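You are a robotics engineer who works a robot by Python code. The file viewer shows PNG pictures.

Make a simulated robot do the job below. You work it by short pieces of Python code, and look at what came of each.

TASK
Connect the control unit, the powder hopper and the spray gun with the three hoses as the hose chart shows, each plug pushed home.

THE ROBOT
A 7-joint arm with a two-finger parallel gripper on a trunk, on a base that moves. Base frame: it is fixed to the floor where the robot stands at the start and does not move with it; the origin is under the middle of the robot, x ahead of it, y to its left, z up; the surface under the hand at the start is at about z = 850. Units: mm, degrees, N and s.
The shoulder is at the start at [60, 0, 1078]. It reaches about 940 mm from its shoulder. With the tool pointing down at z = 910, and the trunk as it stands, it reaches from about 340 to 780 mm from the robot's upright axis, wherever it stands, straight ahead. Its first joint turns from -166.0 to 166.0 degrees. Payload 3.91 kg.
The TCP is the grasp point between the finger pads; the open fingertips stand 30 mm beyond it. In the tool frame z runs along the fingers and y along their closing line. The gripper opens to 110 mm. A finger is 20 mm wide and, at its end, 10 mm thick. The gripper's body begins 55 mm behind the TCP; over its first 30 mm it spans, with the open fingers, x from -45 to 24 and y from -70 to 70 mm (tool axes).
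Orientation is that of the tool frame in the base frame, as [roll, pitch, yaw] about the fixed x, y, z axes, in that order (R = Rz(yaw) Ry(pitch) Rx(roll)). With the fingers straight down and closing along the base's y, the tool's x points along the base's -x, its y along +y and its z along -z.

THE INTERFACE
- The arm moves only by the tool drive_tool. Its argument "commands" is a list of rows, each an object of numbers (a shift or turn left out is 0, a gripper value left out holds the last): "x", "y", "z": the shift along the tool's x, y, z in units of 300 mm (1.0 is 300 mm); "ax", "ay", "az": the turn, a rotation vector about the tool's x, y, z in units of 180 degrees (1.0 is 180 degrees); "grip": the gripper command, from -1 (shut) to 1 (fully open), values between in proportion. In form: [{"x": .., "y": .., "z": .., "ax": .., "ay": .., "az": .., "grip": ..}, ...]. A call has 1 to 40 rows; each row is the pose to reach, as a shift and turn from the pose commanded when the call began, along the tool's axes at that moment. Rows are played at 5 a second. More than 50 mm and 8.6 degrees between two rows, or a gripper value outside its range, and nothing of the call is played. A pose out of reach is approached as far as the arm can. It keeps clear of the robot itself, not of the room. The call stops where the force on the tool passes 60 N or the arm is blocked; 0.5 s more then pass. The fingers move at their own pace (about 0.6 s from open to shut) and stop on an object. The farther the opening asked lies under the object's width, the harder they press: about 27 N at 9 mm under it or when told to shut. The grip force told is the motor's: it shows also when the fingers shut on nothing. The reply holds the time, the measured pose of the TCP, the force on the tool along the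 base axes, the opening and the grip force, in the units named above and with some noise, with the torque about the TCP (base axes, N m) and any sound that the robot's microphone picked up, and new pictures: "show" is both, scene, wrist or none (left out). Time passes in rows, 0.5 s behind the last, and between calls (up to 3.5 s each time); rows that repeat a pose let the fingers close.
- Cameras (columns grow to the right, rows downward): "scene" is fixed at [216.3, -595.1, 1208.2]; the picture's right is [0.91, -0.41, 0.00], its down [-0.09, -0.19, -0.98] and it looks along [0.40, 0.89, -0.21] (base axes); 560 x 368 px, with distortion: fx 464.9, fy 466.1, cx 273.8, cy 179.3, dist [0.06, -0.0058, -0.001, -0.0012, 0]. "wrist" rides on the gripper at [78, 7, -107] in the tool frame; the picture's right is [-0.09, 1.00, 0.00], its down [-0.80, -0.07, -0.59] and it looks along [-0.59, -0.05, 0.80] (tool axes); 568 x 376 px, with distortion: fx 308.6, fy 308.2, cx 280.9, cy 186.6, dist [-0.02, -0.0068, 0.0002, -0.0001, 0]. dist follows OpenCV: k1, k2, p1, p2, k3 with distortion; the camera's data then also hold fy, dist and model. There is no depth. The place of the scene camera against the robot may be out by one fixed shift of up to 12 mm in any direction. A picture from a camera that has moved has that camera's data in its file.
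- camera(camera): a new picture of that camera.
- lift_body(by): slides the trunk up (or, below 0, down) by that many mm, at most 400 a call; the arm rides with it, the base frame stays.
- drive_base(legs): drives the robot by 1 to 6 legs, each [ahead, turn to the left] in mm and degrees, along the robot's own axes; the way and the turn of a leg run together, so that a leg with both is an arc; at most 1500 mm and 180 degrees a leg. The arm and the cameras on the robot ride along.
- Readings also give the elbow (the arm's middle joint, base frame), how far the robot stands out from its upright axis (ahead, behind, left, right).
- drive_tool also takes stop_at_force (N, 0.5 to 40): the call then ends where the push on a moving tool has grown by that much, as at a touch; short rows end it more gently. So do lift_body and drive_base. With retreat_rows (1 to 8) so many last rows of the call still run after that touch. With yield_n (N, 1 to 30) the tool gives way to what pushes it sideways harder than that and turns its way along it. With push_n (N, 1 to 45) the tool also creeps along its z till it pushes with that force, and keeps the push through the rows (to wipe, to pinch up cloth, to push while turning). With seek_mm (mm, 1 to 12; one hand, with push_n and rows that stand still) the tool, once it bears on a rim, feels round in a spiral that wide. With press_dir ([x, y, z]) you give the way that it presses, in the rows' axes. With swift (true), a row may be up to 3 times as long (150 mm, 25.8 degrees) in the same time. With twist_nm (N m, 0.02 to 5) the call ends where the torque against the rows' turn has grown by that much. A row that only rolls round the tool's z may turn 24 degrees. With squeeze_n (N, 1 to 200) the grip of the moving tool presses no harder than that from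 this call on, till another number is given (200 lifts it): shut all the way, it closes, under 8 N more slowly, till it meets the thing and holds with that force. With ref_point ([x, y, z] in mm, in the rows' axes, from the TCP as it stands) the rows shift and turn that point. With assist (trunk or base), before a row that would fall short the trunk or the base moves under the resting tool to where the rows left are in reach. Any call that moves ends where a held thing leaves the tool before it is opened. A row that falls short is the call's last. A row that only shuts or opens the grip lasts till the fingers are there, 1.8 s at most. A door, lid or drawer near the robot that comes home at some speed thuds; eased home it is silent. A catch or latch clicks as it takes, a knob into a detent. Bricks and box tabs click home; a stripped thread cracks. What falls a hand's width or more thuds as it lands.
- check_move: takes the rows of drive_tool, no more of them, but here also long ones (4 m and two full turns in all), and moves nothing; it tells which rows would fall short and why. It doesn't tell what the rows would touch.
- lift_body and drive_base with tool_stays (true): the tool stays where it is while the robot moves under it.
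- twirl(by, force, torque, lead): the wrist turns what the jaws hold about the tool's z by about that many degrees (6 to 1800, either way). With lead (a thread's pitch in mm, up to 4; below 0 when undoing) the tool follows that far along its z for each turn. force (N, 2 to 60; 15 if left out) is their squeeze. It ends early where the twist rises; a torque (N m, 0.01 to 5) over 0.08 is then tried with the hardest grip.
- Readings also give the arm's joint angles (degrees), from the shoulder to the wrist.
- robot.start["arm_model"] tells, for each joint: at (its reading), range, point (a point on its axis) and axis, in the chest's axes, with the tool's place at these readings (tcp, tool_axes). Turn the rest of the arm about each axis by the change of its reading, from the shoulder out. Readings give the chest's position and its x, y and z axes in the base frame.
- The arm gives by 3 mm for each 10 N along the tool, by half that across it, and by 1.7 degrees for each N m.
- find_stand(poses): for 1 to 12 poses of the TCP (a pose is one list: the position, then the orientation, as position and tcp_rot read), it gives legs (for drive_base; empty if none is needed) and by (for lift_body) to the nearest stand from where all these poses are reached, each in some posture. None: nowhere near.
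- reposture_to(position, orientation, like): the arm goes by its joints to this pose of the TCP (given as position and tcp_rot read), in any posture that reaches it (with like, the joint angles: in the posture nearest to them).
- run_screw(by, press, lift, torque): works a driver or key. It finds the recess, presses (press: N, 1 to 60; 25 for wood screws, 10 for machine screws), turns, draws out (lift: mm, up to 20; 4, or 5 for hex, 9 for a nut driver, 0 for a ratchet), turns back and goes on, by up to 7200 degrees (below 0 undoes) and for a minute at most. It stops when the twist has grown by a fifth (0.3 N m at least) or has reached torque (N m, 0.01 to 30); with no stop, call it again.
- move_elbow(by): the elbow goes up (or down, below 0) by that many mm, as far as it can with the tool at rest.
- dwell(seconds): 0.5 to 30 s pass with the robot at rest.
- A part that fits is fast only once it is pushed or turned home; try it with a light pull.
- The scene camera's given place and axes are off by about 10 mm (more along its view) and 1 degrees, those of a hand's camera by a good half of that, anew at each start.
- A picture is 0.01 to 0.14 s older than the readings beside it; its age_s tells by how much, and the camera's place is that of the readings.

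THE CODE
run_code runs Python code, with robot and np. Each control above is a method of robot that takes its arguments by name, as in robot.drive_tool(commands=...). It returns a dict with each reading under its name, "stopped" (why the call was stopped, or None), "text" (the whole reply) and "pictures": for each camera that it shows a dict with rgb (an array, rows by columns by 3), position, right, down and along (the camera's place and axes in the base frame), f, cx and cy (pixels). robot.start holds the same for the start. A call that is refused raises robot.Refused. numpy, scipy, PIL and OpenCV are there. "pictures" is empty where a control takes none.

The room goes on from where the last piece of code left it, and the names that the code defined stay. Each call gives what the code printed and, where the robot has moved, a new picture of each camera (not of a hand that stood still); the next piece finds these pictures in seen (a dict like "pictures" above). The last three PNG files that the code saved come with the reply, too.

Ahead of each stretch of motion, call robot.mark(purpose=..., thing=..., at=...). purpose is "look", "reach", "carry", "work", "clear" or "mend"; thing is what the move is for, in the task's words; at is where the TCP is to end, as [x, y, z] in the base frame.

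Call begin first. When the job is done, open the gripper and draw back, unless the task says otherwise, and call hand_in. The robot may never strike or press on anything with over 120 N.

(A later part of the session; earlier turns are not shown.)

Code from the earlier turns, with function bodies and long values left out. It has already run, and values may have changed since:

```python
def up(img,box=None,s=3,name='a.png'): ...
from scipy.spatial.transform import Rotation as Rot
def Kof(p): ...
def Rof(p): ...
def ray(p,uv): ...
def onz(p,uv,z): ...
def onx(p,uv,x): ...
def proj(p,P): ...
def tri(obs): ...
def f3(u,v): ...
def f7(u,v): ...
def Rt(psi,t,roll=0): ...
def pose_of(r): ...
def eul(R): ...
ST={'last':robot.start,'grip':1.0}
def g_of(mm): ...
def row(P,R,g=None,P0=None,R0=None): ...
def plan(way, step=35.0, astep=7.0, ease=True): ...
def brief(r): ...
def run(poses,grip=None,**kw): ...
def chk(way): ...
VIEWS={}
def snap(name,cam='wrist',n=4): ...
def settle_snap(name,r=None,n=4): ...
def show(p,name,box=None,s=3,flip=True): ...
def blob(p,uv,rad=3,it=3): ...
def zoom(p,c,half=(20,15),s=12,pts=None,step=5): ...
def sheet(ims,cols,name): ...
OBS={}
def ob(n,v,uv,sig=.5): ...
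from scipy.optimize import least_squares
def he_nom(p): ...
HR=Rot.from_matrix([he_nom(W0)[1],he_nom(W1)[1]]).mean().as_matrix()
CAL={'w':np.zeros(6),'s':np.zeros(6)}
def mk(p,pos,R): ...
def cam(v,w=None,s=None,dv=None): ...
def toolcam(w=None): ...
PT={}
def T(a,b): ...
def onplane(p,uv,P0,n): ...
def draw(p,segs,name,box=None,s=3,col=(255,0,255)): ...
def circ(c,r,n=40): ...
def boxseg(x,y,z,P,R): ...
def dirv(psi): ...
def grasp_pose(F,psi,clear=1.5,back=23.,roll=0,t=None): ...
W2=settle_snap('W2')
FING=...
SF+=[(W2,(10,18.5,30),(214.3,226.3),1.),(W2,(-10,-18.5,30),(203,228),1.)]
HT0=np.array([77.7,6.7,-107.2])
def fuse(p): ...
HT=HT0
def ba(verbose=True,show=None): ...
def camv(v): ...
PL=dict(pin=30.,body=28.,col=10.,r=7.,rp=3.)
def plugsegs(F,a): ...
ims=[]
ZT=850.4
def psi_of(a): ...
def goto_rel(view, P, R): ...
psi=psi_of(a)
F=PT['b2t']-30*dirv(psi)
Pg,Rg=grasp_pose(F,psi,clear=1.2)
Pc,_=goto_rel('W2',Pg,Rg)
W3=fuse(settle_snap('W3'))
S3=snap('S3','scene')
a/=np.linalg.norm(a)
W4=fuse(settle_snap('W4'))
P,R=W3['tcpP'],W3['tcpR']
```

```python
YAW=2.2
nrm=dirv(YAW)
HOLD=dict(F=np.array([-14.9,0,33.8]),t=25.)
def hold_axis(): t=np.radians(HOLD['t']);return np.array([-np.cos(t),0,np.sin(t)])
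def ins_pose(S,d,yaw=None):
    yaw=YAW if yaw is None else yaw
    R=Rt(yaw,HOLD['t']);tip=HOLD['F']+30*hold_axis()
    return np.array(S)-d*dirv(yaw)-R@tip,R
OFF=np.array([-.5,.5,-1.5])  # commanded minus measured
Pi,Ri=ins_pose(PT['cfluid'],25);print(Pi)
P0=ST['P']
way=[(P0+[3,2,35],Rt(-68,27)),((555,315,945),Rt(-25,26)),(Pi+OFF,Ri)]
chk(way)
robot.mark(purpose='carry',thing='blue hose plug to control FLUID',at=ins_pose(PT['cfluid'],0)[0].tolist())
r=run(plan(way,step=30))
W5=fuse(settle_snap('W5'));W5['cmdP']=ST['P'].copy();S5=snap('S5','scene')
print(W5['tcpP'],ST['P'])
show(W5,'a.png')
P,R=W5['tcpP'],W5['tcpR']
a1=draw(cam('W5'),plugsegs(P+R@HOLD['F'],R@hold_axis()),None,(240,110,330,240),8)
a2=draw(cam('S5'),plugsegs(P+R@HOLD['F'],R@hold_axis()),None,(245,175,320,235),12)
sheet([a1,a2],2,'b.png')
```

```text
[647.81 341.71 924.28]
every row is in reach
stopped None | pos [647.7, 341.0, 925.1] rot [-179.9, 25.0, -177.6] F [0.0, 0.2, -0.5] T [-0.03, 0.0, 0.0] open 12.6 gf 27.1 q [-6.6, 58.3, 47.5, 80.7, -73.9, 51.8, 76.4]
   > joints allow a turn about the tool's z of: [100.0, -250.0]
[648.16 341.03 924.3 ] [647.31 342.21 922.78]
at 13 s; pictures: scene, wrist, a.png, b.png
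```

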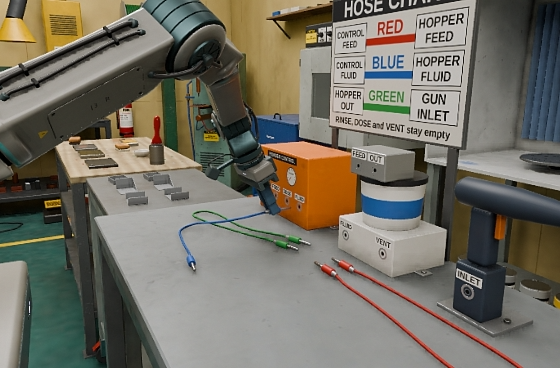

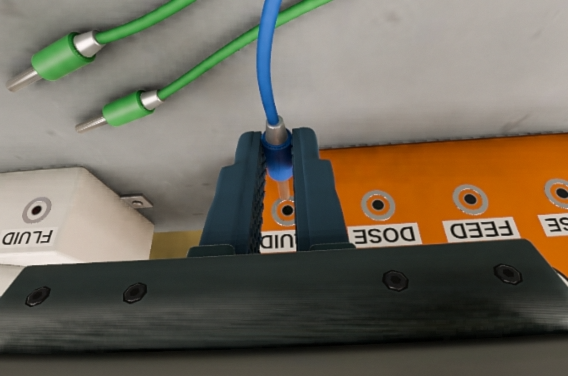

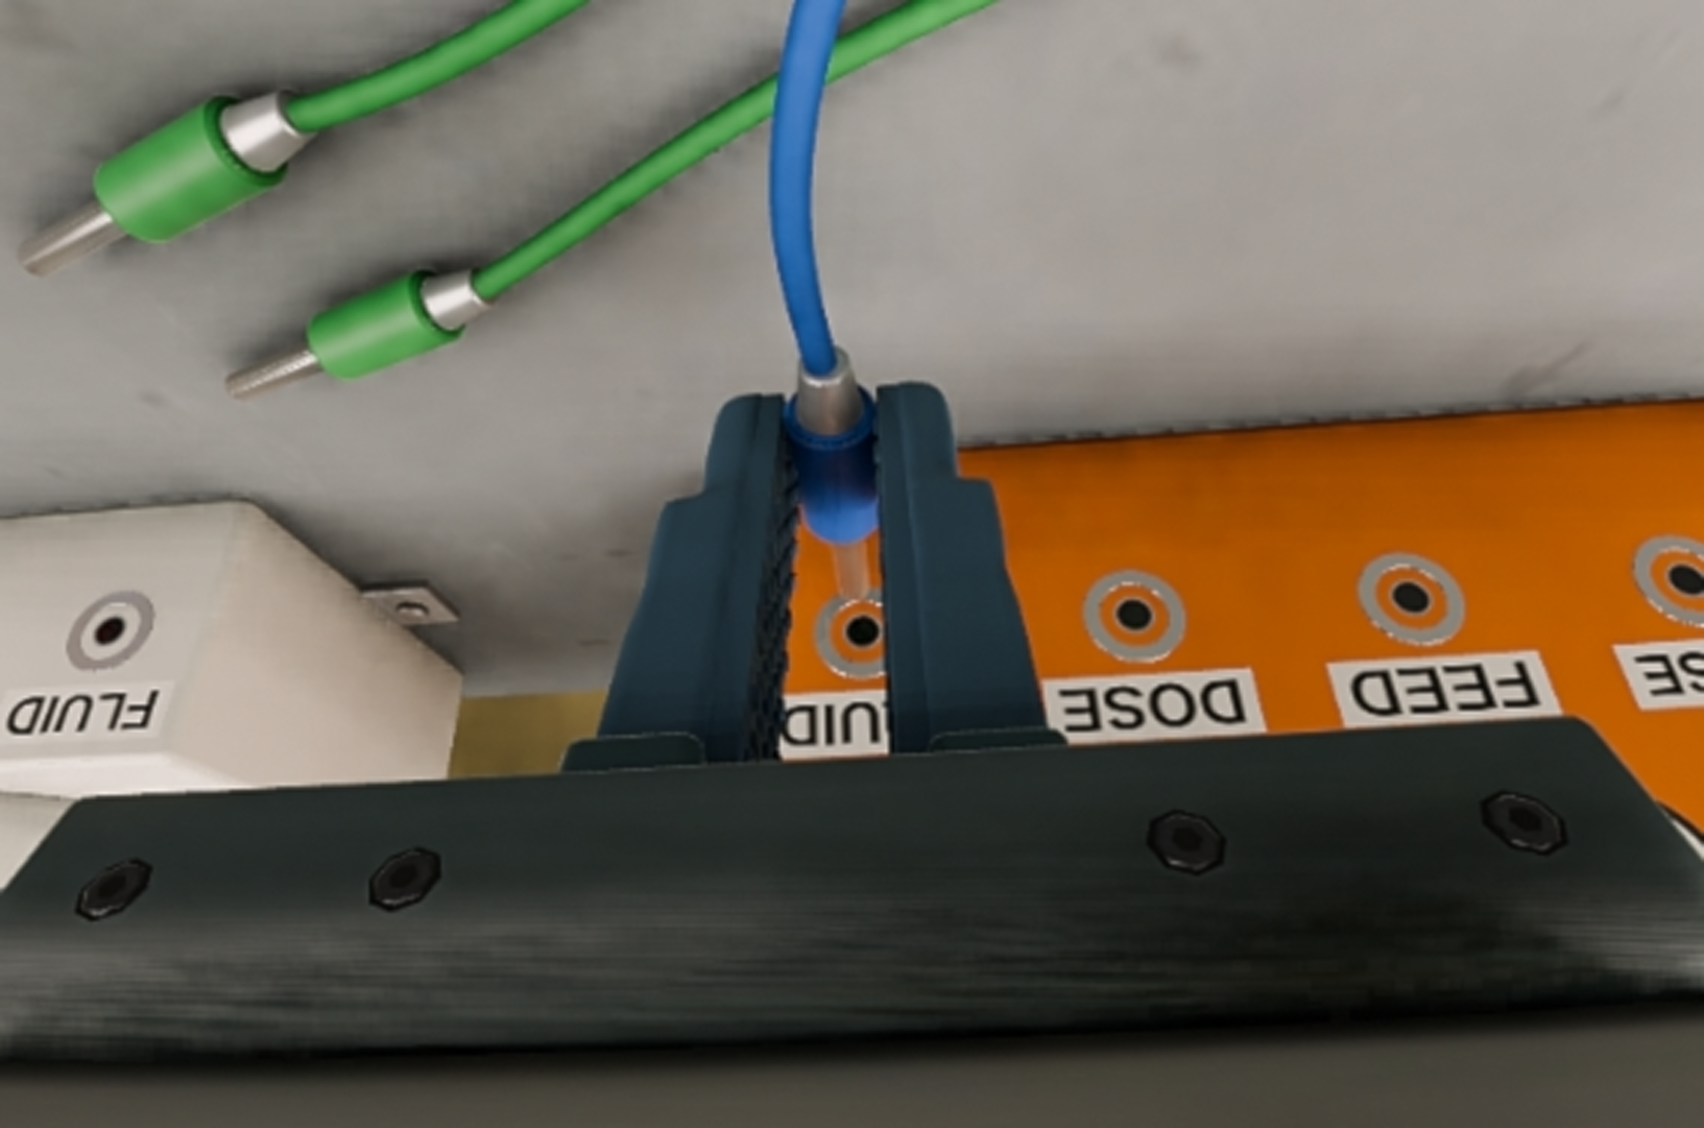

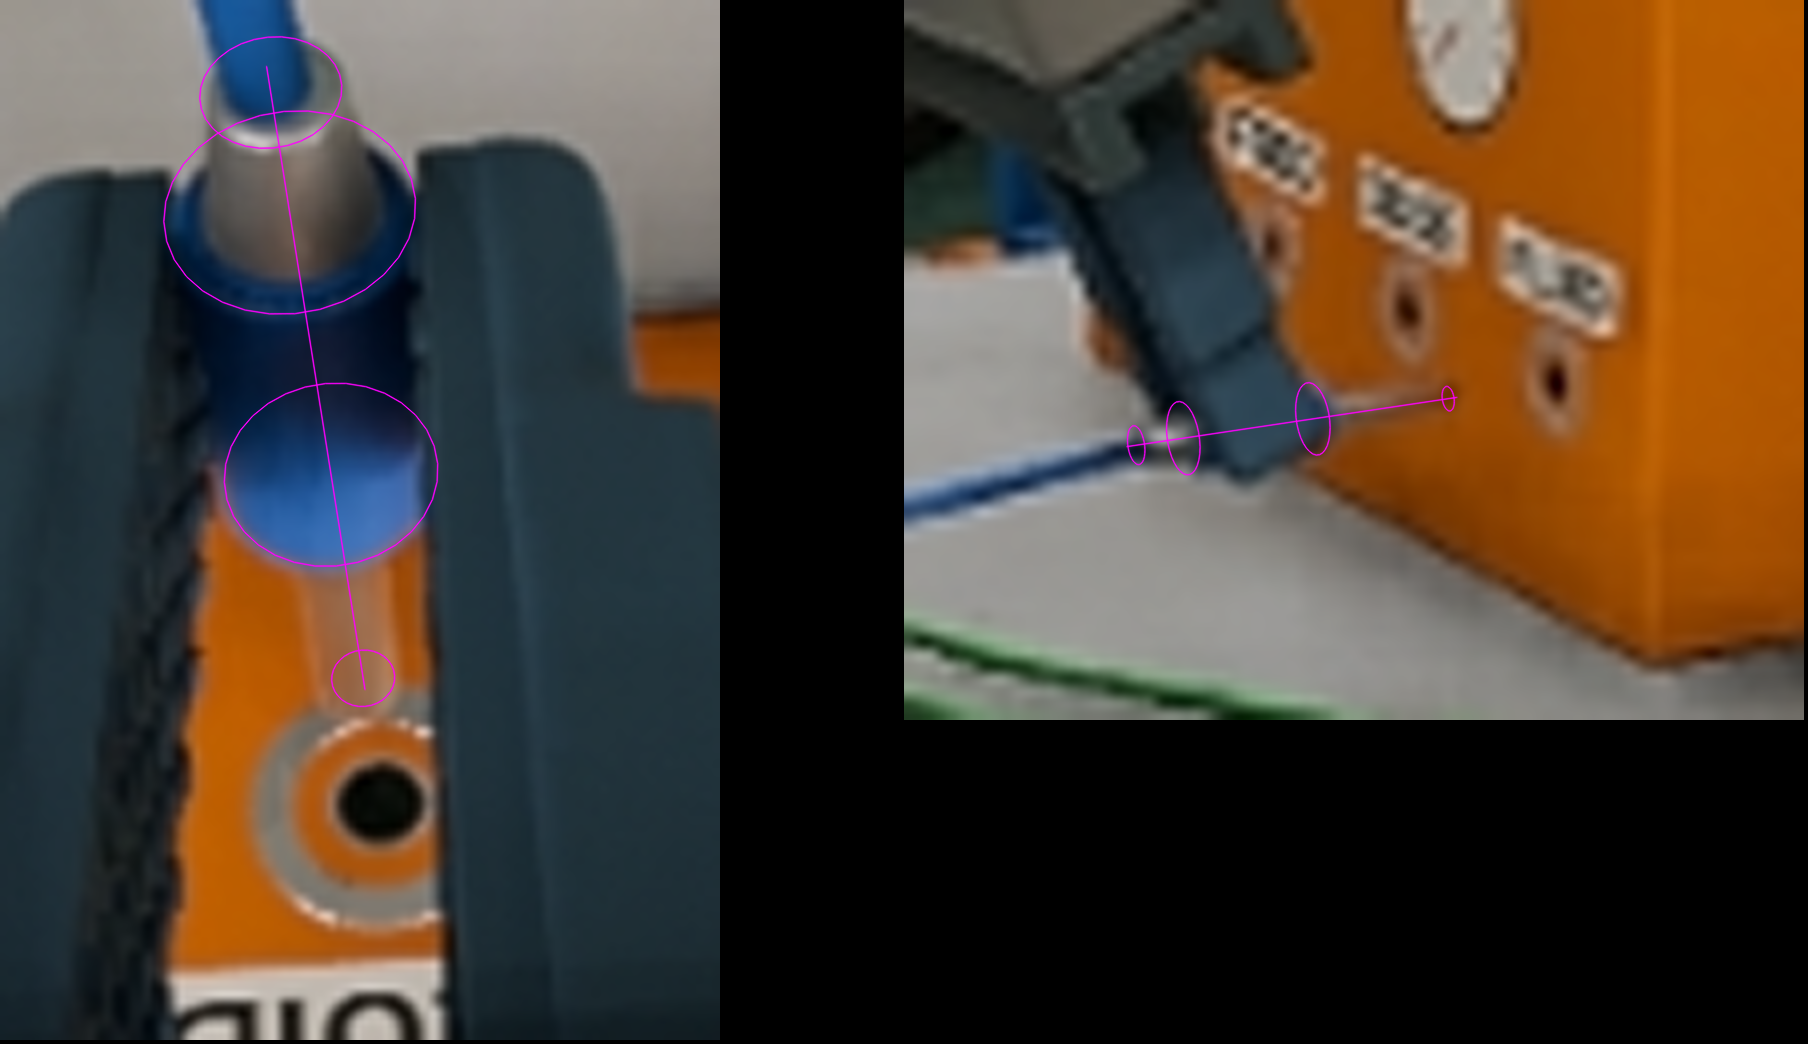

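```python
for n,uv,rad in [('cfluid',f3(862,630),7),('dose',f3(1133,614),7),('cfeed',f3(1410,597),7),('hfluid',f3(110,629),6)]:
    b=blob(W5,uv,rad);ob(n,'W5',b,.25);print(n,b,proj(cam('W5'),PT[n]))
ob('hopL','W5',f3(247,499),1.);ob('g2t','W5',f3(232,387),1.);ob('g2c','W5',f3(478,287),1.);ob('g1t','W5',f3(28,262),1.2);ob('g1c','W5',f3(294,113),1.2)
ba(False,show=['cfluid','dose','cfeed','hfluid','vent','hfeed','hout','inlet','W5','hopL','g1t','g2t'])
def fit_hold(tip_uv,back_uv,front_top_uv=None,F0=None,t0=27.):
    # plug pose in the tool frame, from pin tip, centre of the body's back face; prior from the grasp
    tc=toolcam()
    def res(x):
        F=x[:3];t=np.radians(x[3]);a=np.array([-np.cos(t),np.radians(x[4]),np.sin(t)])
        e=[(proj(tc,F+30*a)[0]-tip_uv)/.4,(proj(tc,F-28*a)[0]-back_uv)/.4,((F-14*a)-(F0-14*np.array([-np.cos(np.radians(t0)),0,np.sin(np.radians(t0))])))/[1.5,.4,1.],[(x[3]-t0)/4,x[4]/1.]]
        return np.concatenate(e)
    o=least_squares(res,np.r_[F0,t0,0]);print('hold',o.x,'cost',o.cost);return o.x
x=fit_hold((284.2,196.2),(276.2,136.3),F0=np.array([-14.9,0,33.8]),t0=24.5)
HOLD.update(F=x[:3],t=x[3])
c=camv('W5');P,R=W5['tcpP']+CAL['dv']['W5'][:3],W5['tcpR']
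tip=P+R@(HOLD['F']+30*hold_axis());print('tip',tip,'socket-tip',Rot.from_euler('z',-YAW,degrees=True).apply(PT['cfluid']-tip))
print('panel yaw',psi_of(PT['cfeed']-PT['cfluid'])-90,psi_of(PT['hfluid']-PT['vent'])-90,psi_of(PT['cfeed']-PT['inlet'])-90)
draw(toolcam()|{'rgb':W4['rgb']},plugsegs(HOLD['F'],hold_axis()),'a.png',(240,110,330,215),10)
```

```text
cfluid (np.float64(287.14), np.float64(209.98)) [[288.19 210.21]]
dose (np.float64(377.59), np.float64(204.48)) [[378.35 204.98]]
cfeed (np.float64(469.84), np.float64(198.76)) [[469.65 199.07]]
hfluid (np.float64(36.18), np.float64(209.72)) [[ 38.39 210.09]]
cost 24.6 w [-4.03  1.76  6.81  0.26 -0.46 -0.11] [0.49 0.32 0.64 0.1  0.16 0.1 ] s [ 6.24 10.35 -5.26 -0.68  0.17 -0.96] f [ 9.54  1.01 29.81]
vent [740.9   48.31 888.28] [1.   0.75 1.07]
hfluid [736.5  160.46 888.36] [0.88 0.68 0.88]
hfeed [ 737.64  128.41 1036.24] [1.12 0.75 0.92]
hout [ 739.52   80.53 1035.9 ] [1.1  0.77 0.95]
cfluid [729.64 344.46 900.24] [1.1  0.64 0.92]
dose [727.52 404.64 900.16] [1.48 0.89 1.06]
cfeed [725.49 465.06 899.96] [2.02 1.6  1.29]
inlet [ 747.8  -135.11  895.04] [1.28 1.02 1.32]
g1t [649.59 200.21 857.13] [0.89 0.74 0.93]
g2t [686.54 214.89 857.18] [1.02 0.75 0.99]
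hopL [736.64 186.31 852.75] [1.46 1.03 1.21]
W5 {'hfluid': [-0.1, -0.0], 'cfluid': [-0.0, -0.0], 'dose': [0.0, 0.0], 'cfeed': [-0.0, -0.0], 'g1t': [0.4, -0.3], 'g1c': [-0.2, 0.3], 'g2t': [0.5, 0.1], 'g2c': [-0.1, 0.1], 'hopL': [1.0, 0.8]} [ 0.42  0.16 -0.04  0.01 -0.03  0.02]
hold [-15.47  -0.12  33.58  24.02  -0.61] cost 0.27881266332087645
tip [706.79 343.41 900.99] socket-tip [22.87  0.17 -0.75]
panel yaw 1.9701444862689783 2.2488560398560082 2.1289495042608593
at 13 s; pictures: a.png
```

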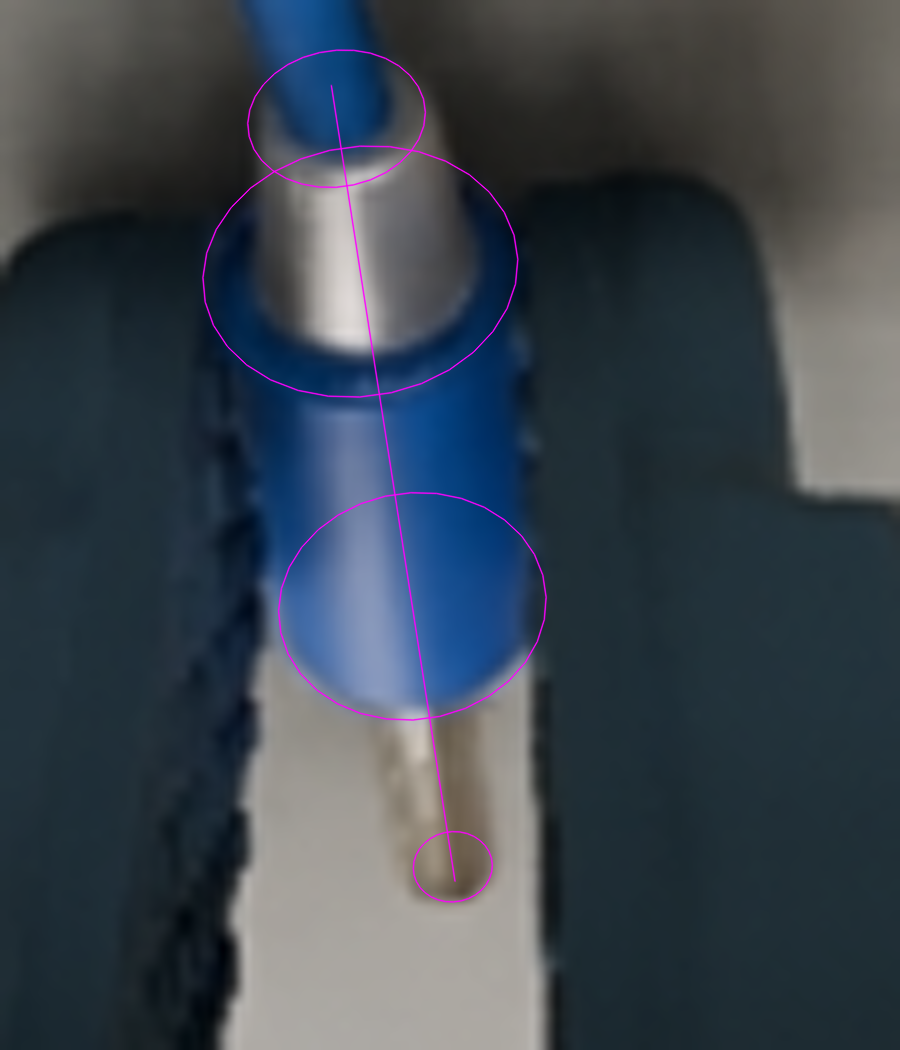

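```python
YAW=2.15;nrm=dirv(YAW)
def cmd_off(v):
    p=VIEWS[v];dv=CAL['dv'].get(v,np.zeros(6))
    return p['cmdP']-(p['tcpP']+dv[:3])
def depth(S,r=None):
    P,R=pose_of(ST['last'] if r is None else r)
    return Rot.from_euler('z',-YAW,degrees=True).apply(P+R@(HOLD['F']+30*hold_axis())-S)
S=PT['cfluid'].copy();off=cmd_off('W5');print(off)
robot.mark(purpose='work',thing='blue hose plug into control FLUID',at=ins_pose(S,-30)[0].tolist())
poses=[(ins_pose(S,d)[0]+off,ins_pose(S,d)[1]) for d in (18,12,7,3,0,-3,-6,-10,-14,-18,-22)]
r=run(poses,stop_at_force=6)
print('tip rel socket',depth(S))
W6=fuse(settle_snap('W6'));S6=snap('S6','scene')
sheet([zoom(W6,(283,175),(45,65),8),zoom(S6,(290,205),(35,30),12)],2,'a.png')
```

```text
[-1.28  1.02 -1.48]
stopped stopped in row 11: the force on the tool changed by as much as was asked; the commanded pose now lies on the row's line, as far along as the tool got | pos [689.2, 342.8, 924.2] rot [180.0, 23.8, -177.8] F [-0.5, -1.0, -0.3] T [-0.04, 0.01, -0.04] open 12.6 gf 26.8 q [-7.5, 63.8, 49.3, 68.9, -71.2, 55.6, 66.9]
   > joints allow a turn about the tool's z of: [110.0, -240.0]
   > stopped in row 11: the force on the tool changed by as much as was asked; the commanded pose now lies on the row's line, as far along as the tool got
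tip rel socket [17.23 -0.22 -0.63]
at 16 s; pictures: scene, wrist, a.png
```

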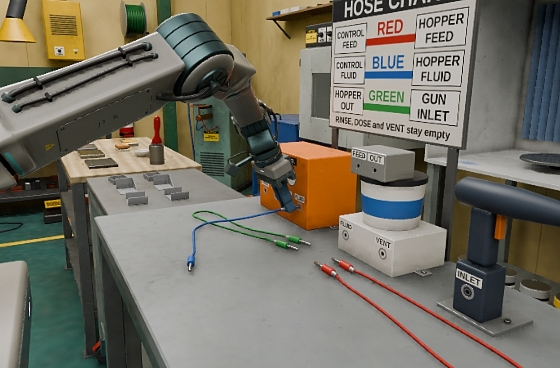

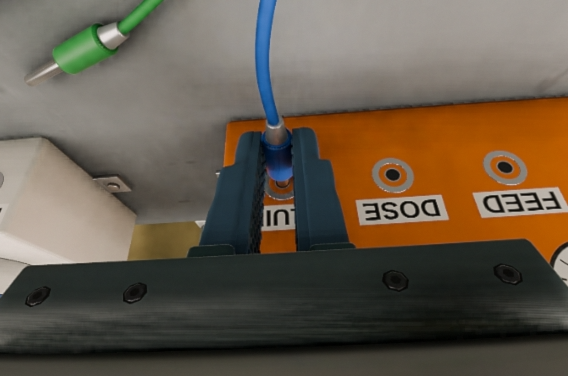

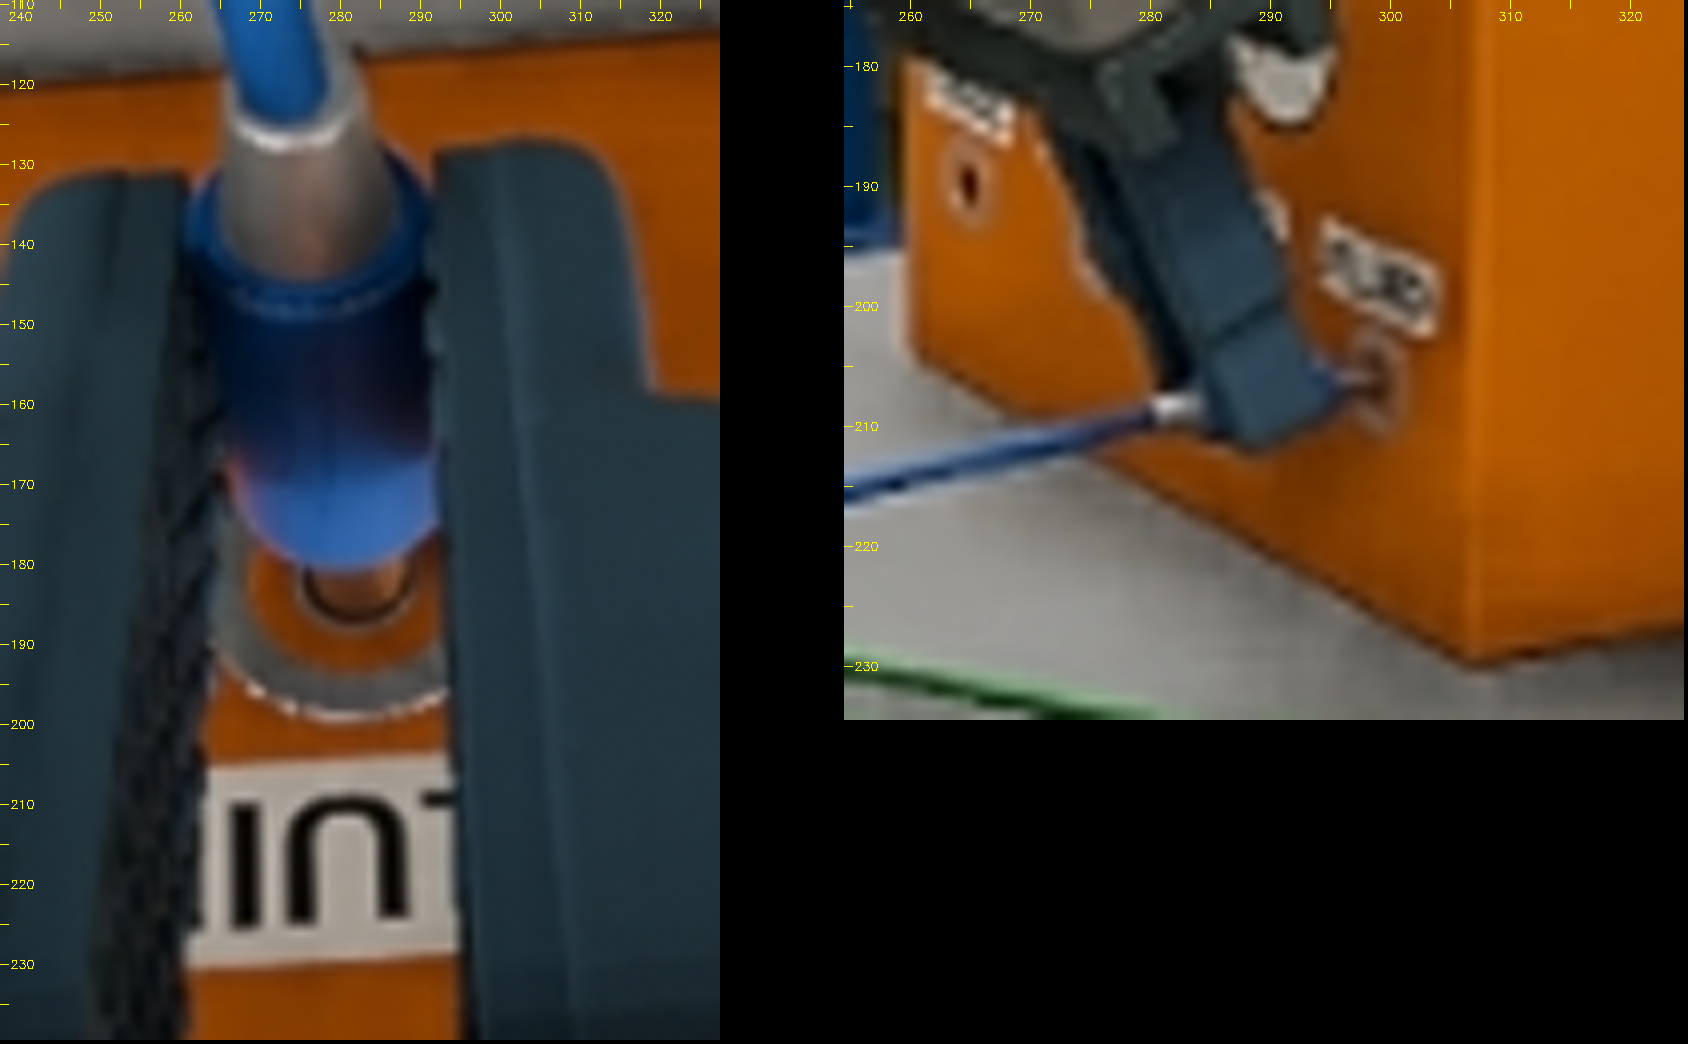

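```python
def online(S,off):
    # after a stop: the commanded pose lies on the insertion line
    d=depth(S)[0];P,R=ins_pose(S,-d);ST['P'],ST['R']=P+off,R;return d
d0=online(S,off)
poses=[(ins_pose(S,-d)[0]+off,ins_pose(S,-d)[1]) for d in np.arange(d0+2.5,35.1,2.5)]
r=run(poses,stop_at_force=22)
print('tip rel socket',depth(S))
W7=fuse(settle_snap('W7'));S7=snap('S7','scene')
sheet([zoom(W7,(283,175),(45,65),8),zoom(S7,(290,205),(35,30),12)],2,'a.png')
```

```text
stopped None | pos [702.5, 344.0, 924.4] rot [-179.8, 23.5, -178.0] F [-13.0, -3.8, 0.7] T [-0.11, 0.26, -0.07] open 12.6 gf 26.6 q [-8.5, 65.5, 49.3, 64.4, -70.1, 56.9, 63.8]
   > joints allow a turn about the tool's z of: [170.0, -230.0]
   > heard: snap
tip rel socket [30.43  0.12 -0.73]
at 18 s; pictures: scene, wrist, a.png
```

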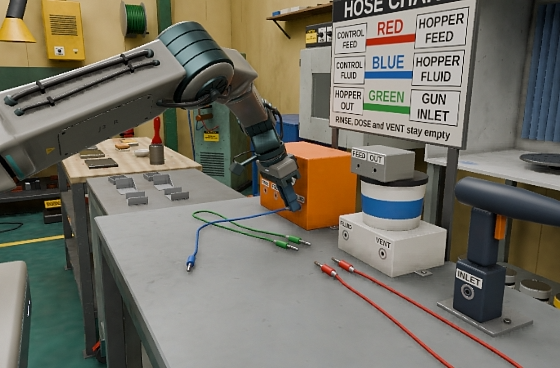

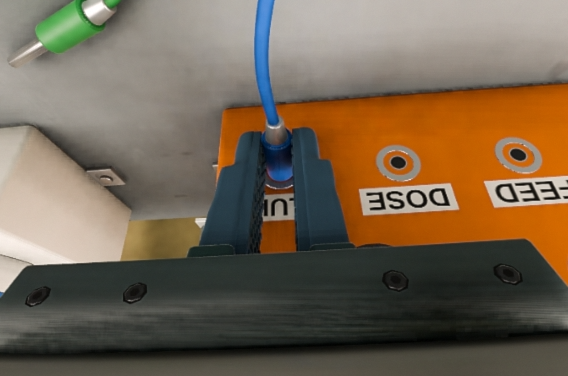

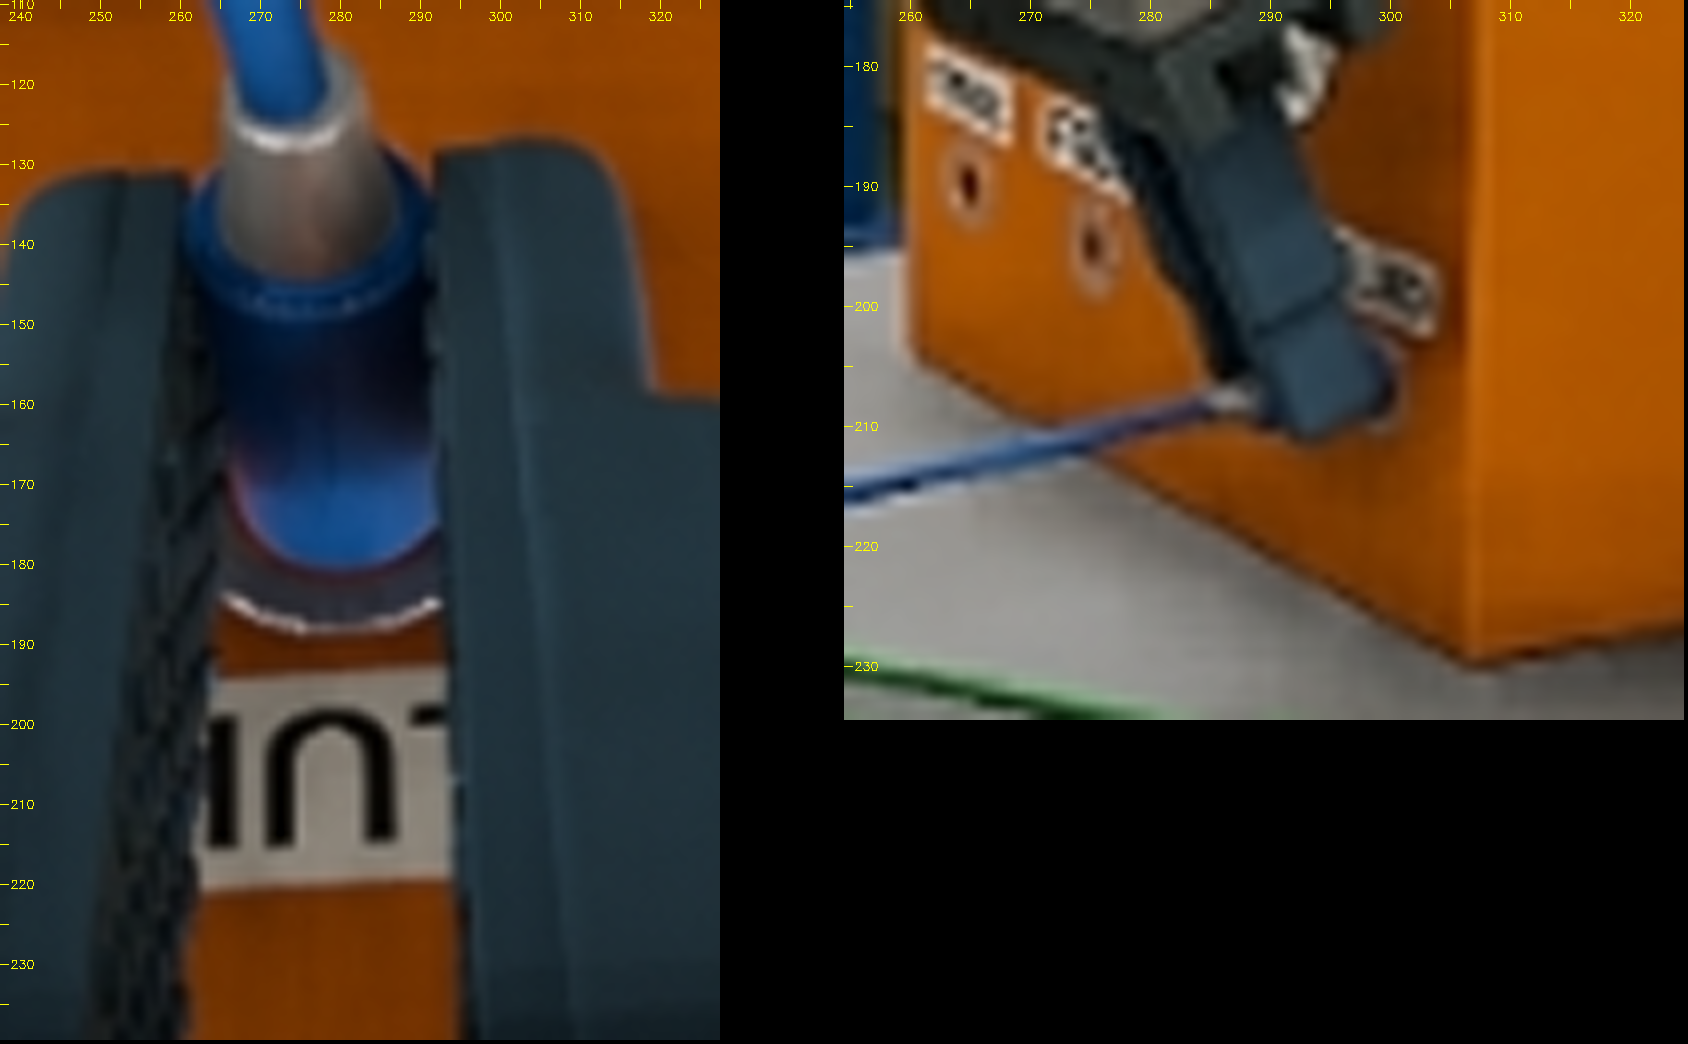

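```python
def at_depth(S,off,d): P,R=ins_pose(S,-d);return (P+off,R)
r=run([at_depth(S,off,d) for d in (32,30,29,29,29)])
print('tip rel socket',depth(S))
W8=fuse(settle_snap('W8'))
sheet([zoom(W7,(283,175),(45,45),8),zoom(W8,(283,175),(45,45),8)],2,'a.png')
S8=snap('S8','scene');up(S8['rgb'],(160,190,330,290),8,'b.png')
```

```text
stopped None | pos [702.3, 343.8, 924.0] rot [-180.0, 24.0, -177.9] F [-1.2, -0.1, -1.0] T [0.02, 0.08, 0.01] open 12.6 gf 26.9 q [-8.3, 64.9, 49.0, 65.6, -70.5, 56.0, 64.7]
   > mean force: [-0.13, -0.04, 0.2]
   > joints allow a turn about the tool's z of: [110.0, -230.0]
tip rel socket [30.44  0.19 -0.63]
at 19 s; pictures: scene, wrist, a.png, b.png
```

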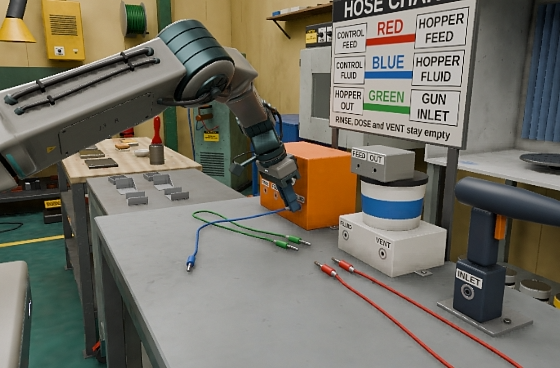

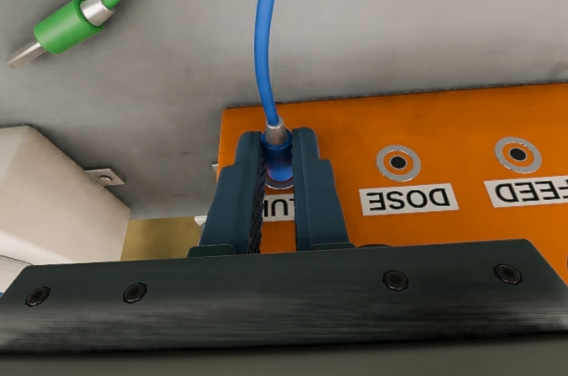

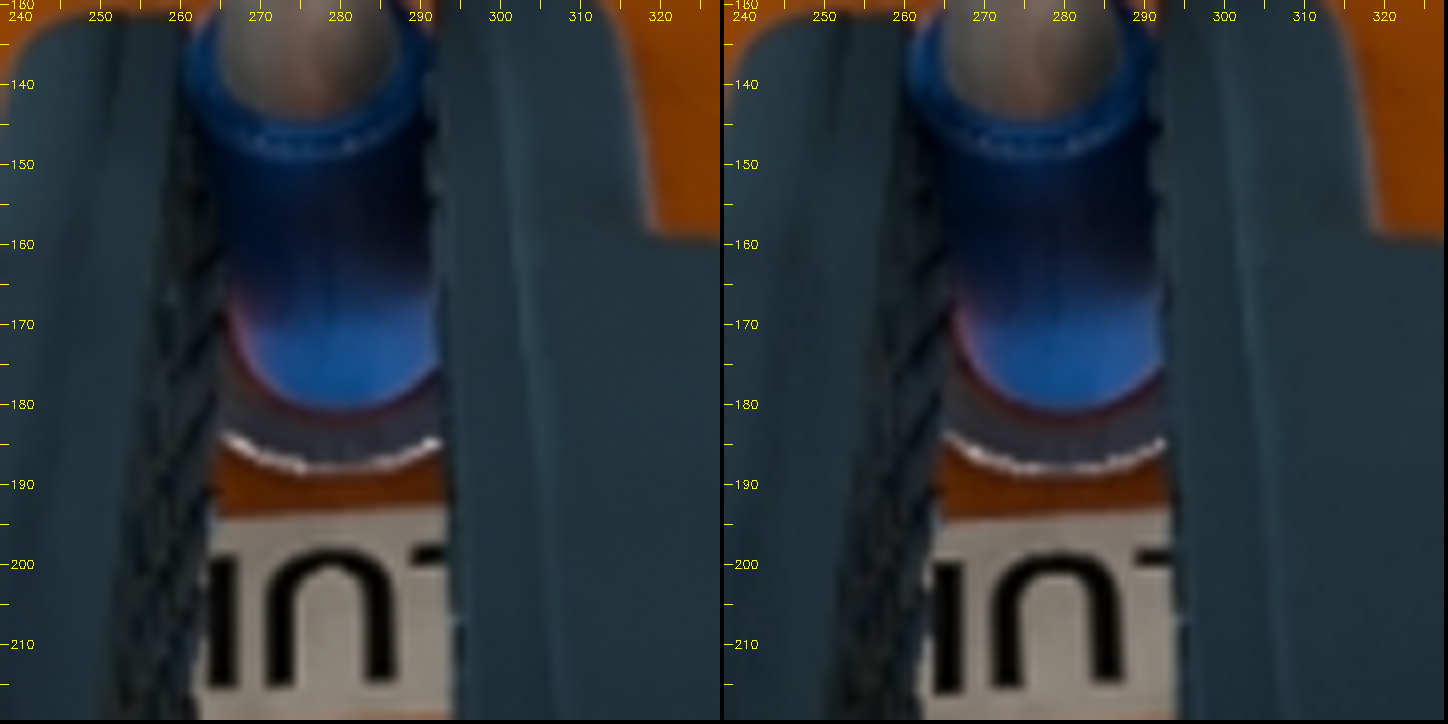

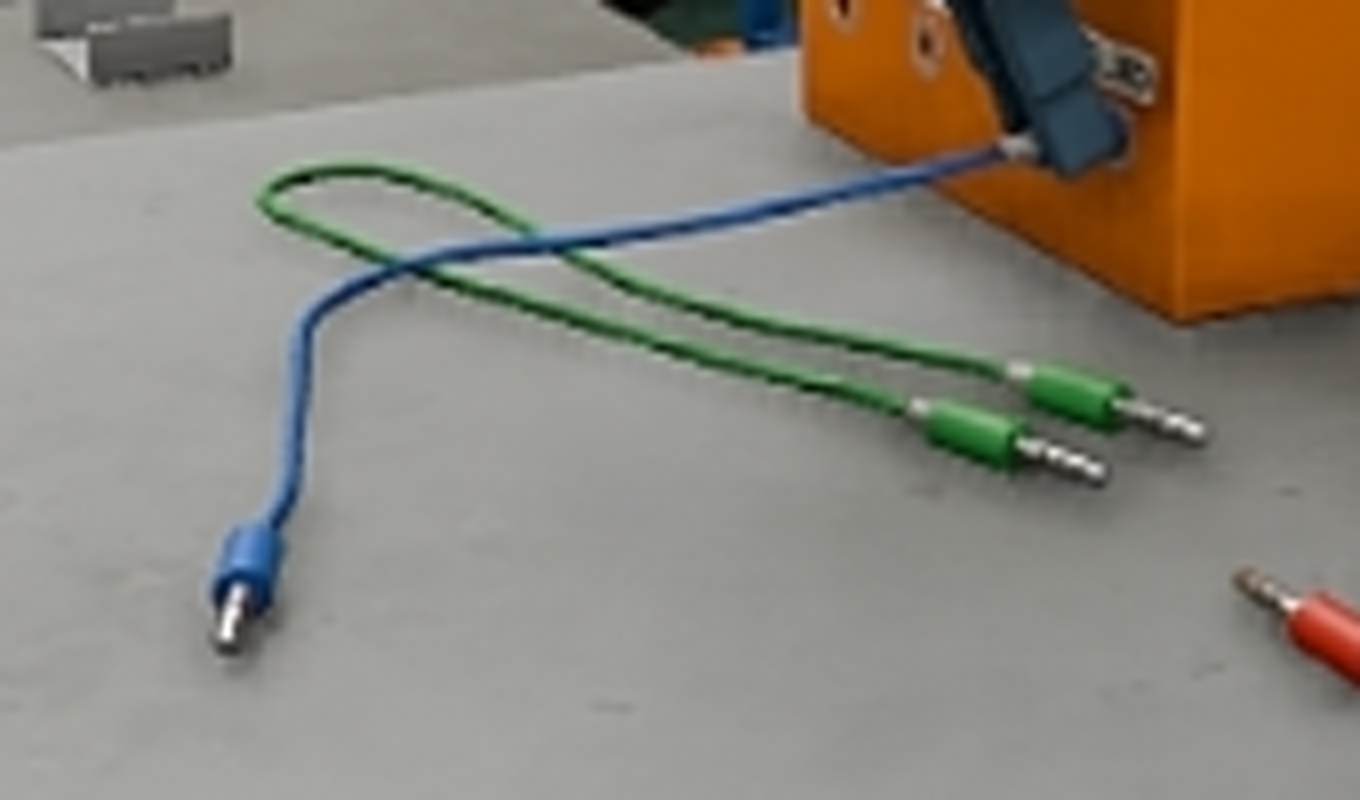

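```python
r=run([at_depth(S,off,d) for d in (27,27,27)])
print('tip rel socket',depth(S))
W9=fuse(settle_snap('W9'))
S9=snap('S9','scene')
sheet([zoom(W9,(283,175),(45,45),8),zoom(S9,(192,260),(25,25),14)],2,'a.png')
```

```text
stopped None | pos [701.2, 344.2, 923.0] rot [179.8, 24.2, -177.9] F [4.4, 0.1, 0.9] T [0.0, -0.01, 0.05] open 12.6 gf 27.0 q [-8.2, 64.8, 48.9, 66.0, -70.7, 55.7, 65.1]
   > mean force: [3.19, 1.44, 0.97]
   > joints allow a turn about the tool's z of: [110.0, -240.0]
tip rel socket [29.44  0.79 -1.43]
at 20 s; pictures: scene, wrist, a.png
```

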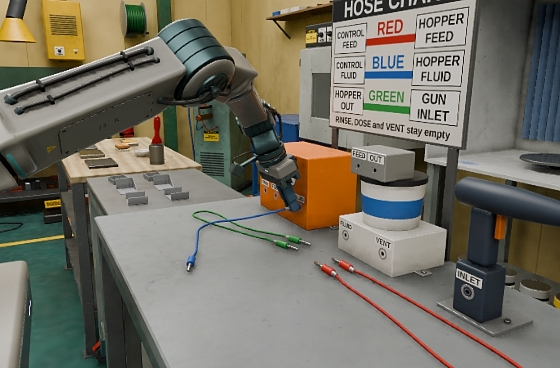

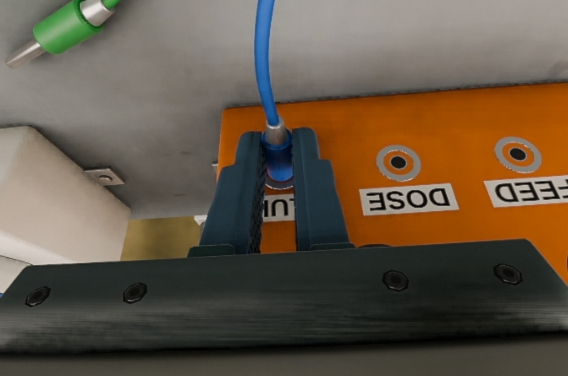

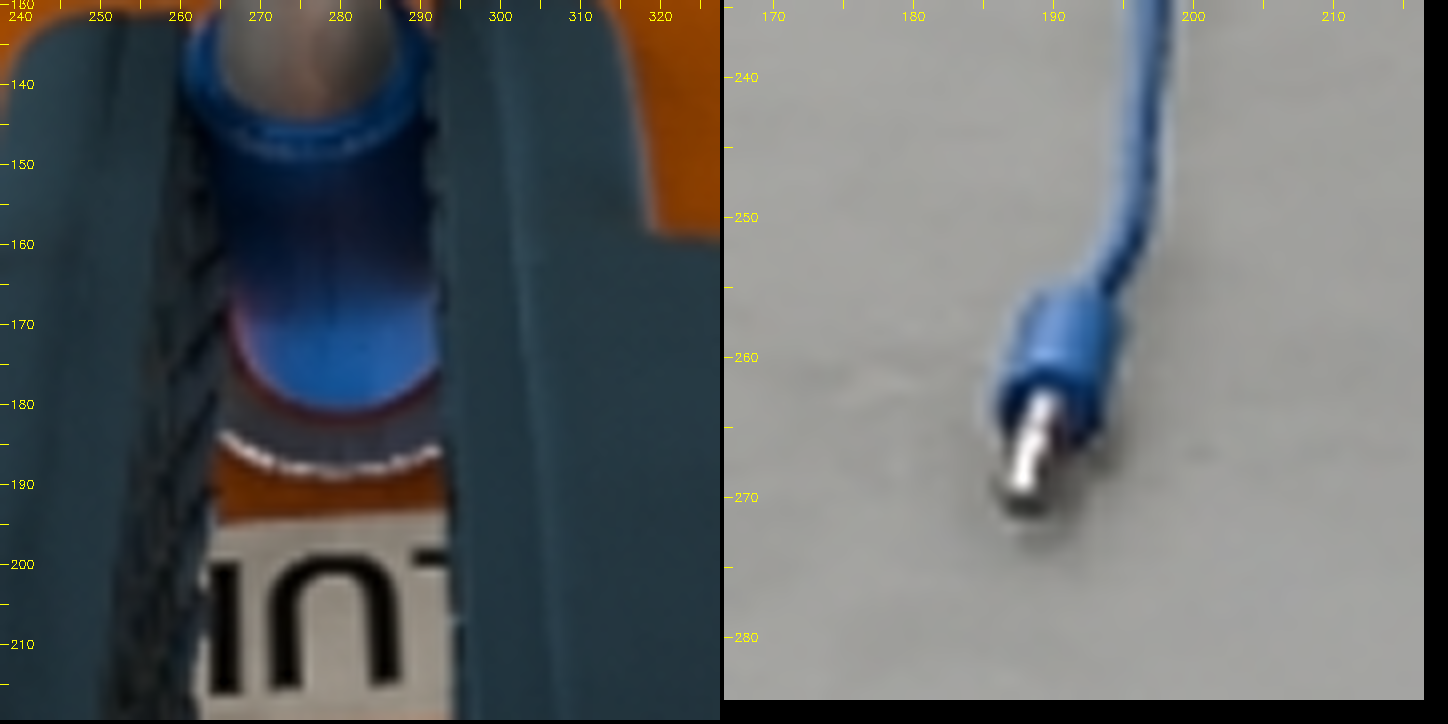

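```python
Sc=cam('S9')
tp=onz(Sc,(187.7,269.5),857.5);ff=onz(Sc,(189.6,263.8),857.5);bk=onz(Sc,(191.4,258.6),857.5)
print(tp,ff,bk,psi_of(tp-bk),np.linalg.norm(tp-bk))
psi=psi_of(tp-bk);Pg,Rg=grasp_pose(ff,psi,clear=1.2);print(Pg)
P0=ST['P']
way=[(P0+[-22,-1,42],ST['R']),((560,305,975),Rt(-50,27)),(Pg+OFF+[0,0,55],Rg)]
chk(way+[(Pg+OFF,Rg)])
pp=plan(way,step=35);print(len(pp));chk(pp)
```

```text
[421.23 196.14 857.5 ] [431.3  220.09 857.5 ] [441.14 243.19 857.5 ] -112.93884873559973 51.090075215416036
[442.1  245.61 882.87]
every row is in reach
20
every row is in reach
at 20 s; pictures: scene, wrist
```

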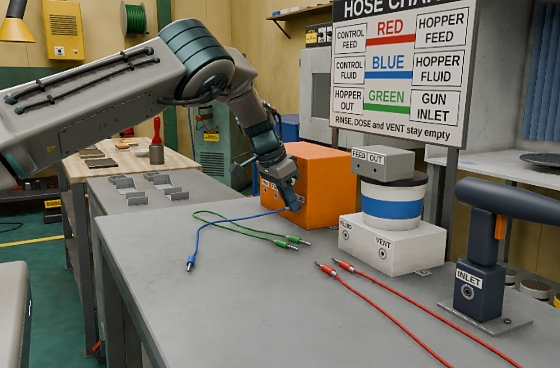

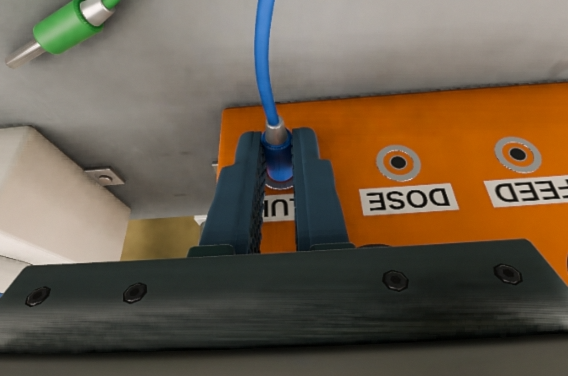

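```python
# rough clearance model
def boxpts(x,y,z,n=6):
    g=np.array(np.meshgrid(np.linspace(*x,n),np.linspace(*y,2*n),np.linspace(*z,n))).reshape(3,-1).T;return g
def hand_pts(op=36):
    h=op/2
    return dict(fing=np.r_[boxpts((-10,10),(h,h+10),(0,30)),boxpts((-10,10),(-h-10,-h),(0,30)),boxpts((-12,12),(h,h+16),(-55,0)),boxpts((-12,12),(-h-16,-h),(-55,0))],
      rail=boxpts((-24,24),(-60,60),(-78,-55)),box=boxpts((-45,-24),(-22,22),(-88,-55)),body=boxpts((-36,36),(-42,42),(-135,-78)),wrist=boxpts((-52,52),(-55,55),(-260,-135)),cam=boxpts((58,100),(-15,30),(-130,-88)))
Qy=Rot.from_euler('z',-YAW,degrees=True).as_matrix()
def loc(P): return (np.atleast_2d(P)-np.array([736.5,160.5,0]))@Qy.T
def dbox(X,lo,hi):
    d=np.maximum(np.array(lo)-X,X-np.array(hi));return np.linalg.norm(np.maximum(d,0),axis=1)+np.minimum(d.max(1),0)
def clearance(poses,op=36,lim=25):
    H=hand_pts(op);out={}
    for i,(P,R) in enumerate(poses):
        for k,pts in H.items():
            X=loc(P+pts@R.T)
            D=dict(ctl=dbox(X,(0,148,850),(165,400,1019)),hbase=dbox(X,(0,-139,850),(130,28,919)),head=dbox(X,(0,-105,1016),(70,-6,1067)),gun=dbox(X,(0,-322,850),(50,-270,1020)),barrel=dbox(X,(-3,-500,1015),(52,-250,1065)),chart=dbox(X,(150,-130,850),(175,290,1400)),table=X[:,2]-ZT)
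            rr=np.hypot(X[:,0]-68,X[:,1]+55)-(52+np.clip(X[:,2]-918,0,100)*.115);dz=np.maximum(X[:,2]-1018,0);D['bucket']=np.where(dz>0,np.hypot(np.maximum(rr,0),dz),rr)
            for o,d in D.items():
                m=d.min()
                if m<lim and m<out.get((k,o),(1e9,))[0]: out[(k,o)]=(round(float(m),1),i)
    return out
print(clearance([(p-OFF,R) for p,R in pp]))
robot.mark(purpose='clear',thing='blue hose plug in control FLUID',at=(P0+[-22,-1,42]).tolist())
r=run([at_depth(S,off,29),at_depth(S,off,29)],grip=[-1,g_of(36)])
robot.mark(purpose='reach',thing='second blue hose plug',at=Pg.tolist())
r=run(plan(way,step=35))
W10=fuse(settle_snap('W10'));W10['cmdP']=ST['P'].copy();S10=snap('S10','scene')
print(W10['tcpP'],ST['P'])
sheet([zoom(W10,(278,72),(45,65),8),zoom(S10,(290,205),(35,30),12)],2,'a.png')
```

```text
{('fing', 'ctl'): (14.9, 0), ('box', 'ctl'): (17.5, 0)}
stopped None | pos [700.9, 344.7, 922.7] rot [179.8, 24.2, -177.9] F [-0.6, -0.6, 0.5] T [0.02, 0.01, 0.01] open 35.8 gf 0.1 q [-8.2, 64.8, 48.8, 65.9, -70.7, 55.7, 65.0]
   > joints allow a turn about the tool's z of: [110.0, -230.0]
stopped None | pos [443.4, 245.2, 936.3] rot [-180.0, 26.9, 66.9] F [0.6, 0.1, 0.4] T [-0.02, 0.02, 0.03] open 35.8 gf 0.1 q [-20.6, 41.4, 24.6, 98.2, -28.0, 72.0, 171.8]
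   > joints allow a turn about the tool's z of: [80.0, -360.0]
[443.73 244.31 936.41] [441.6  246.11 936.37]
at 25 s; pictures: scene, wrist, a.png
```

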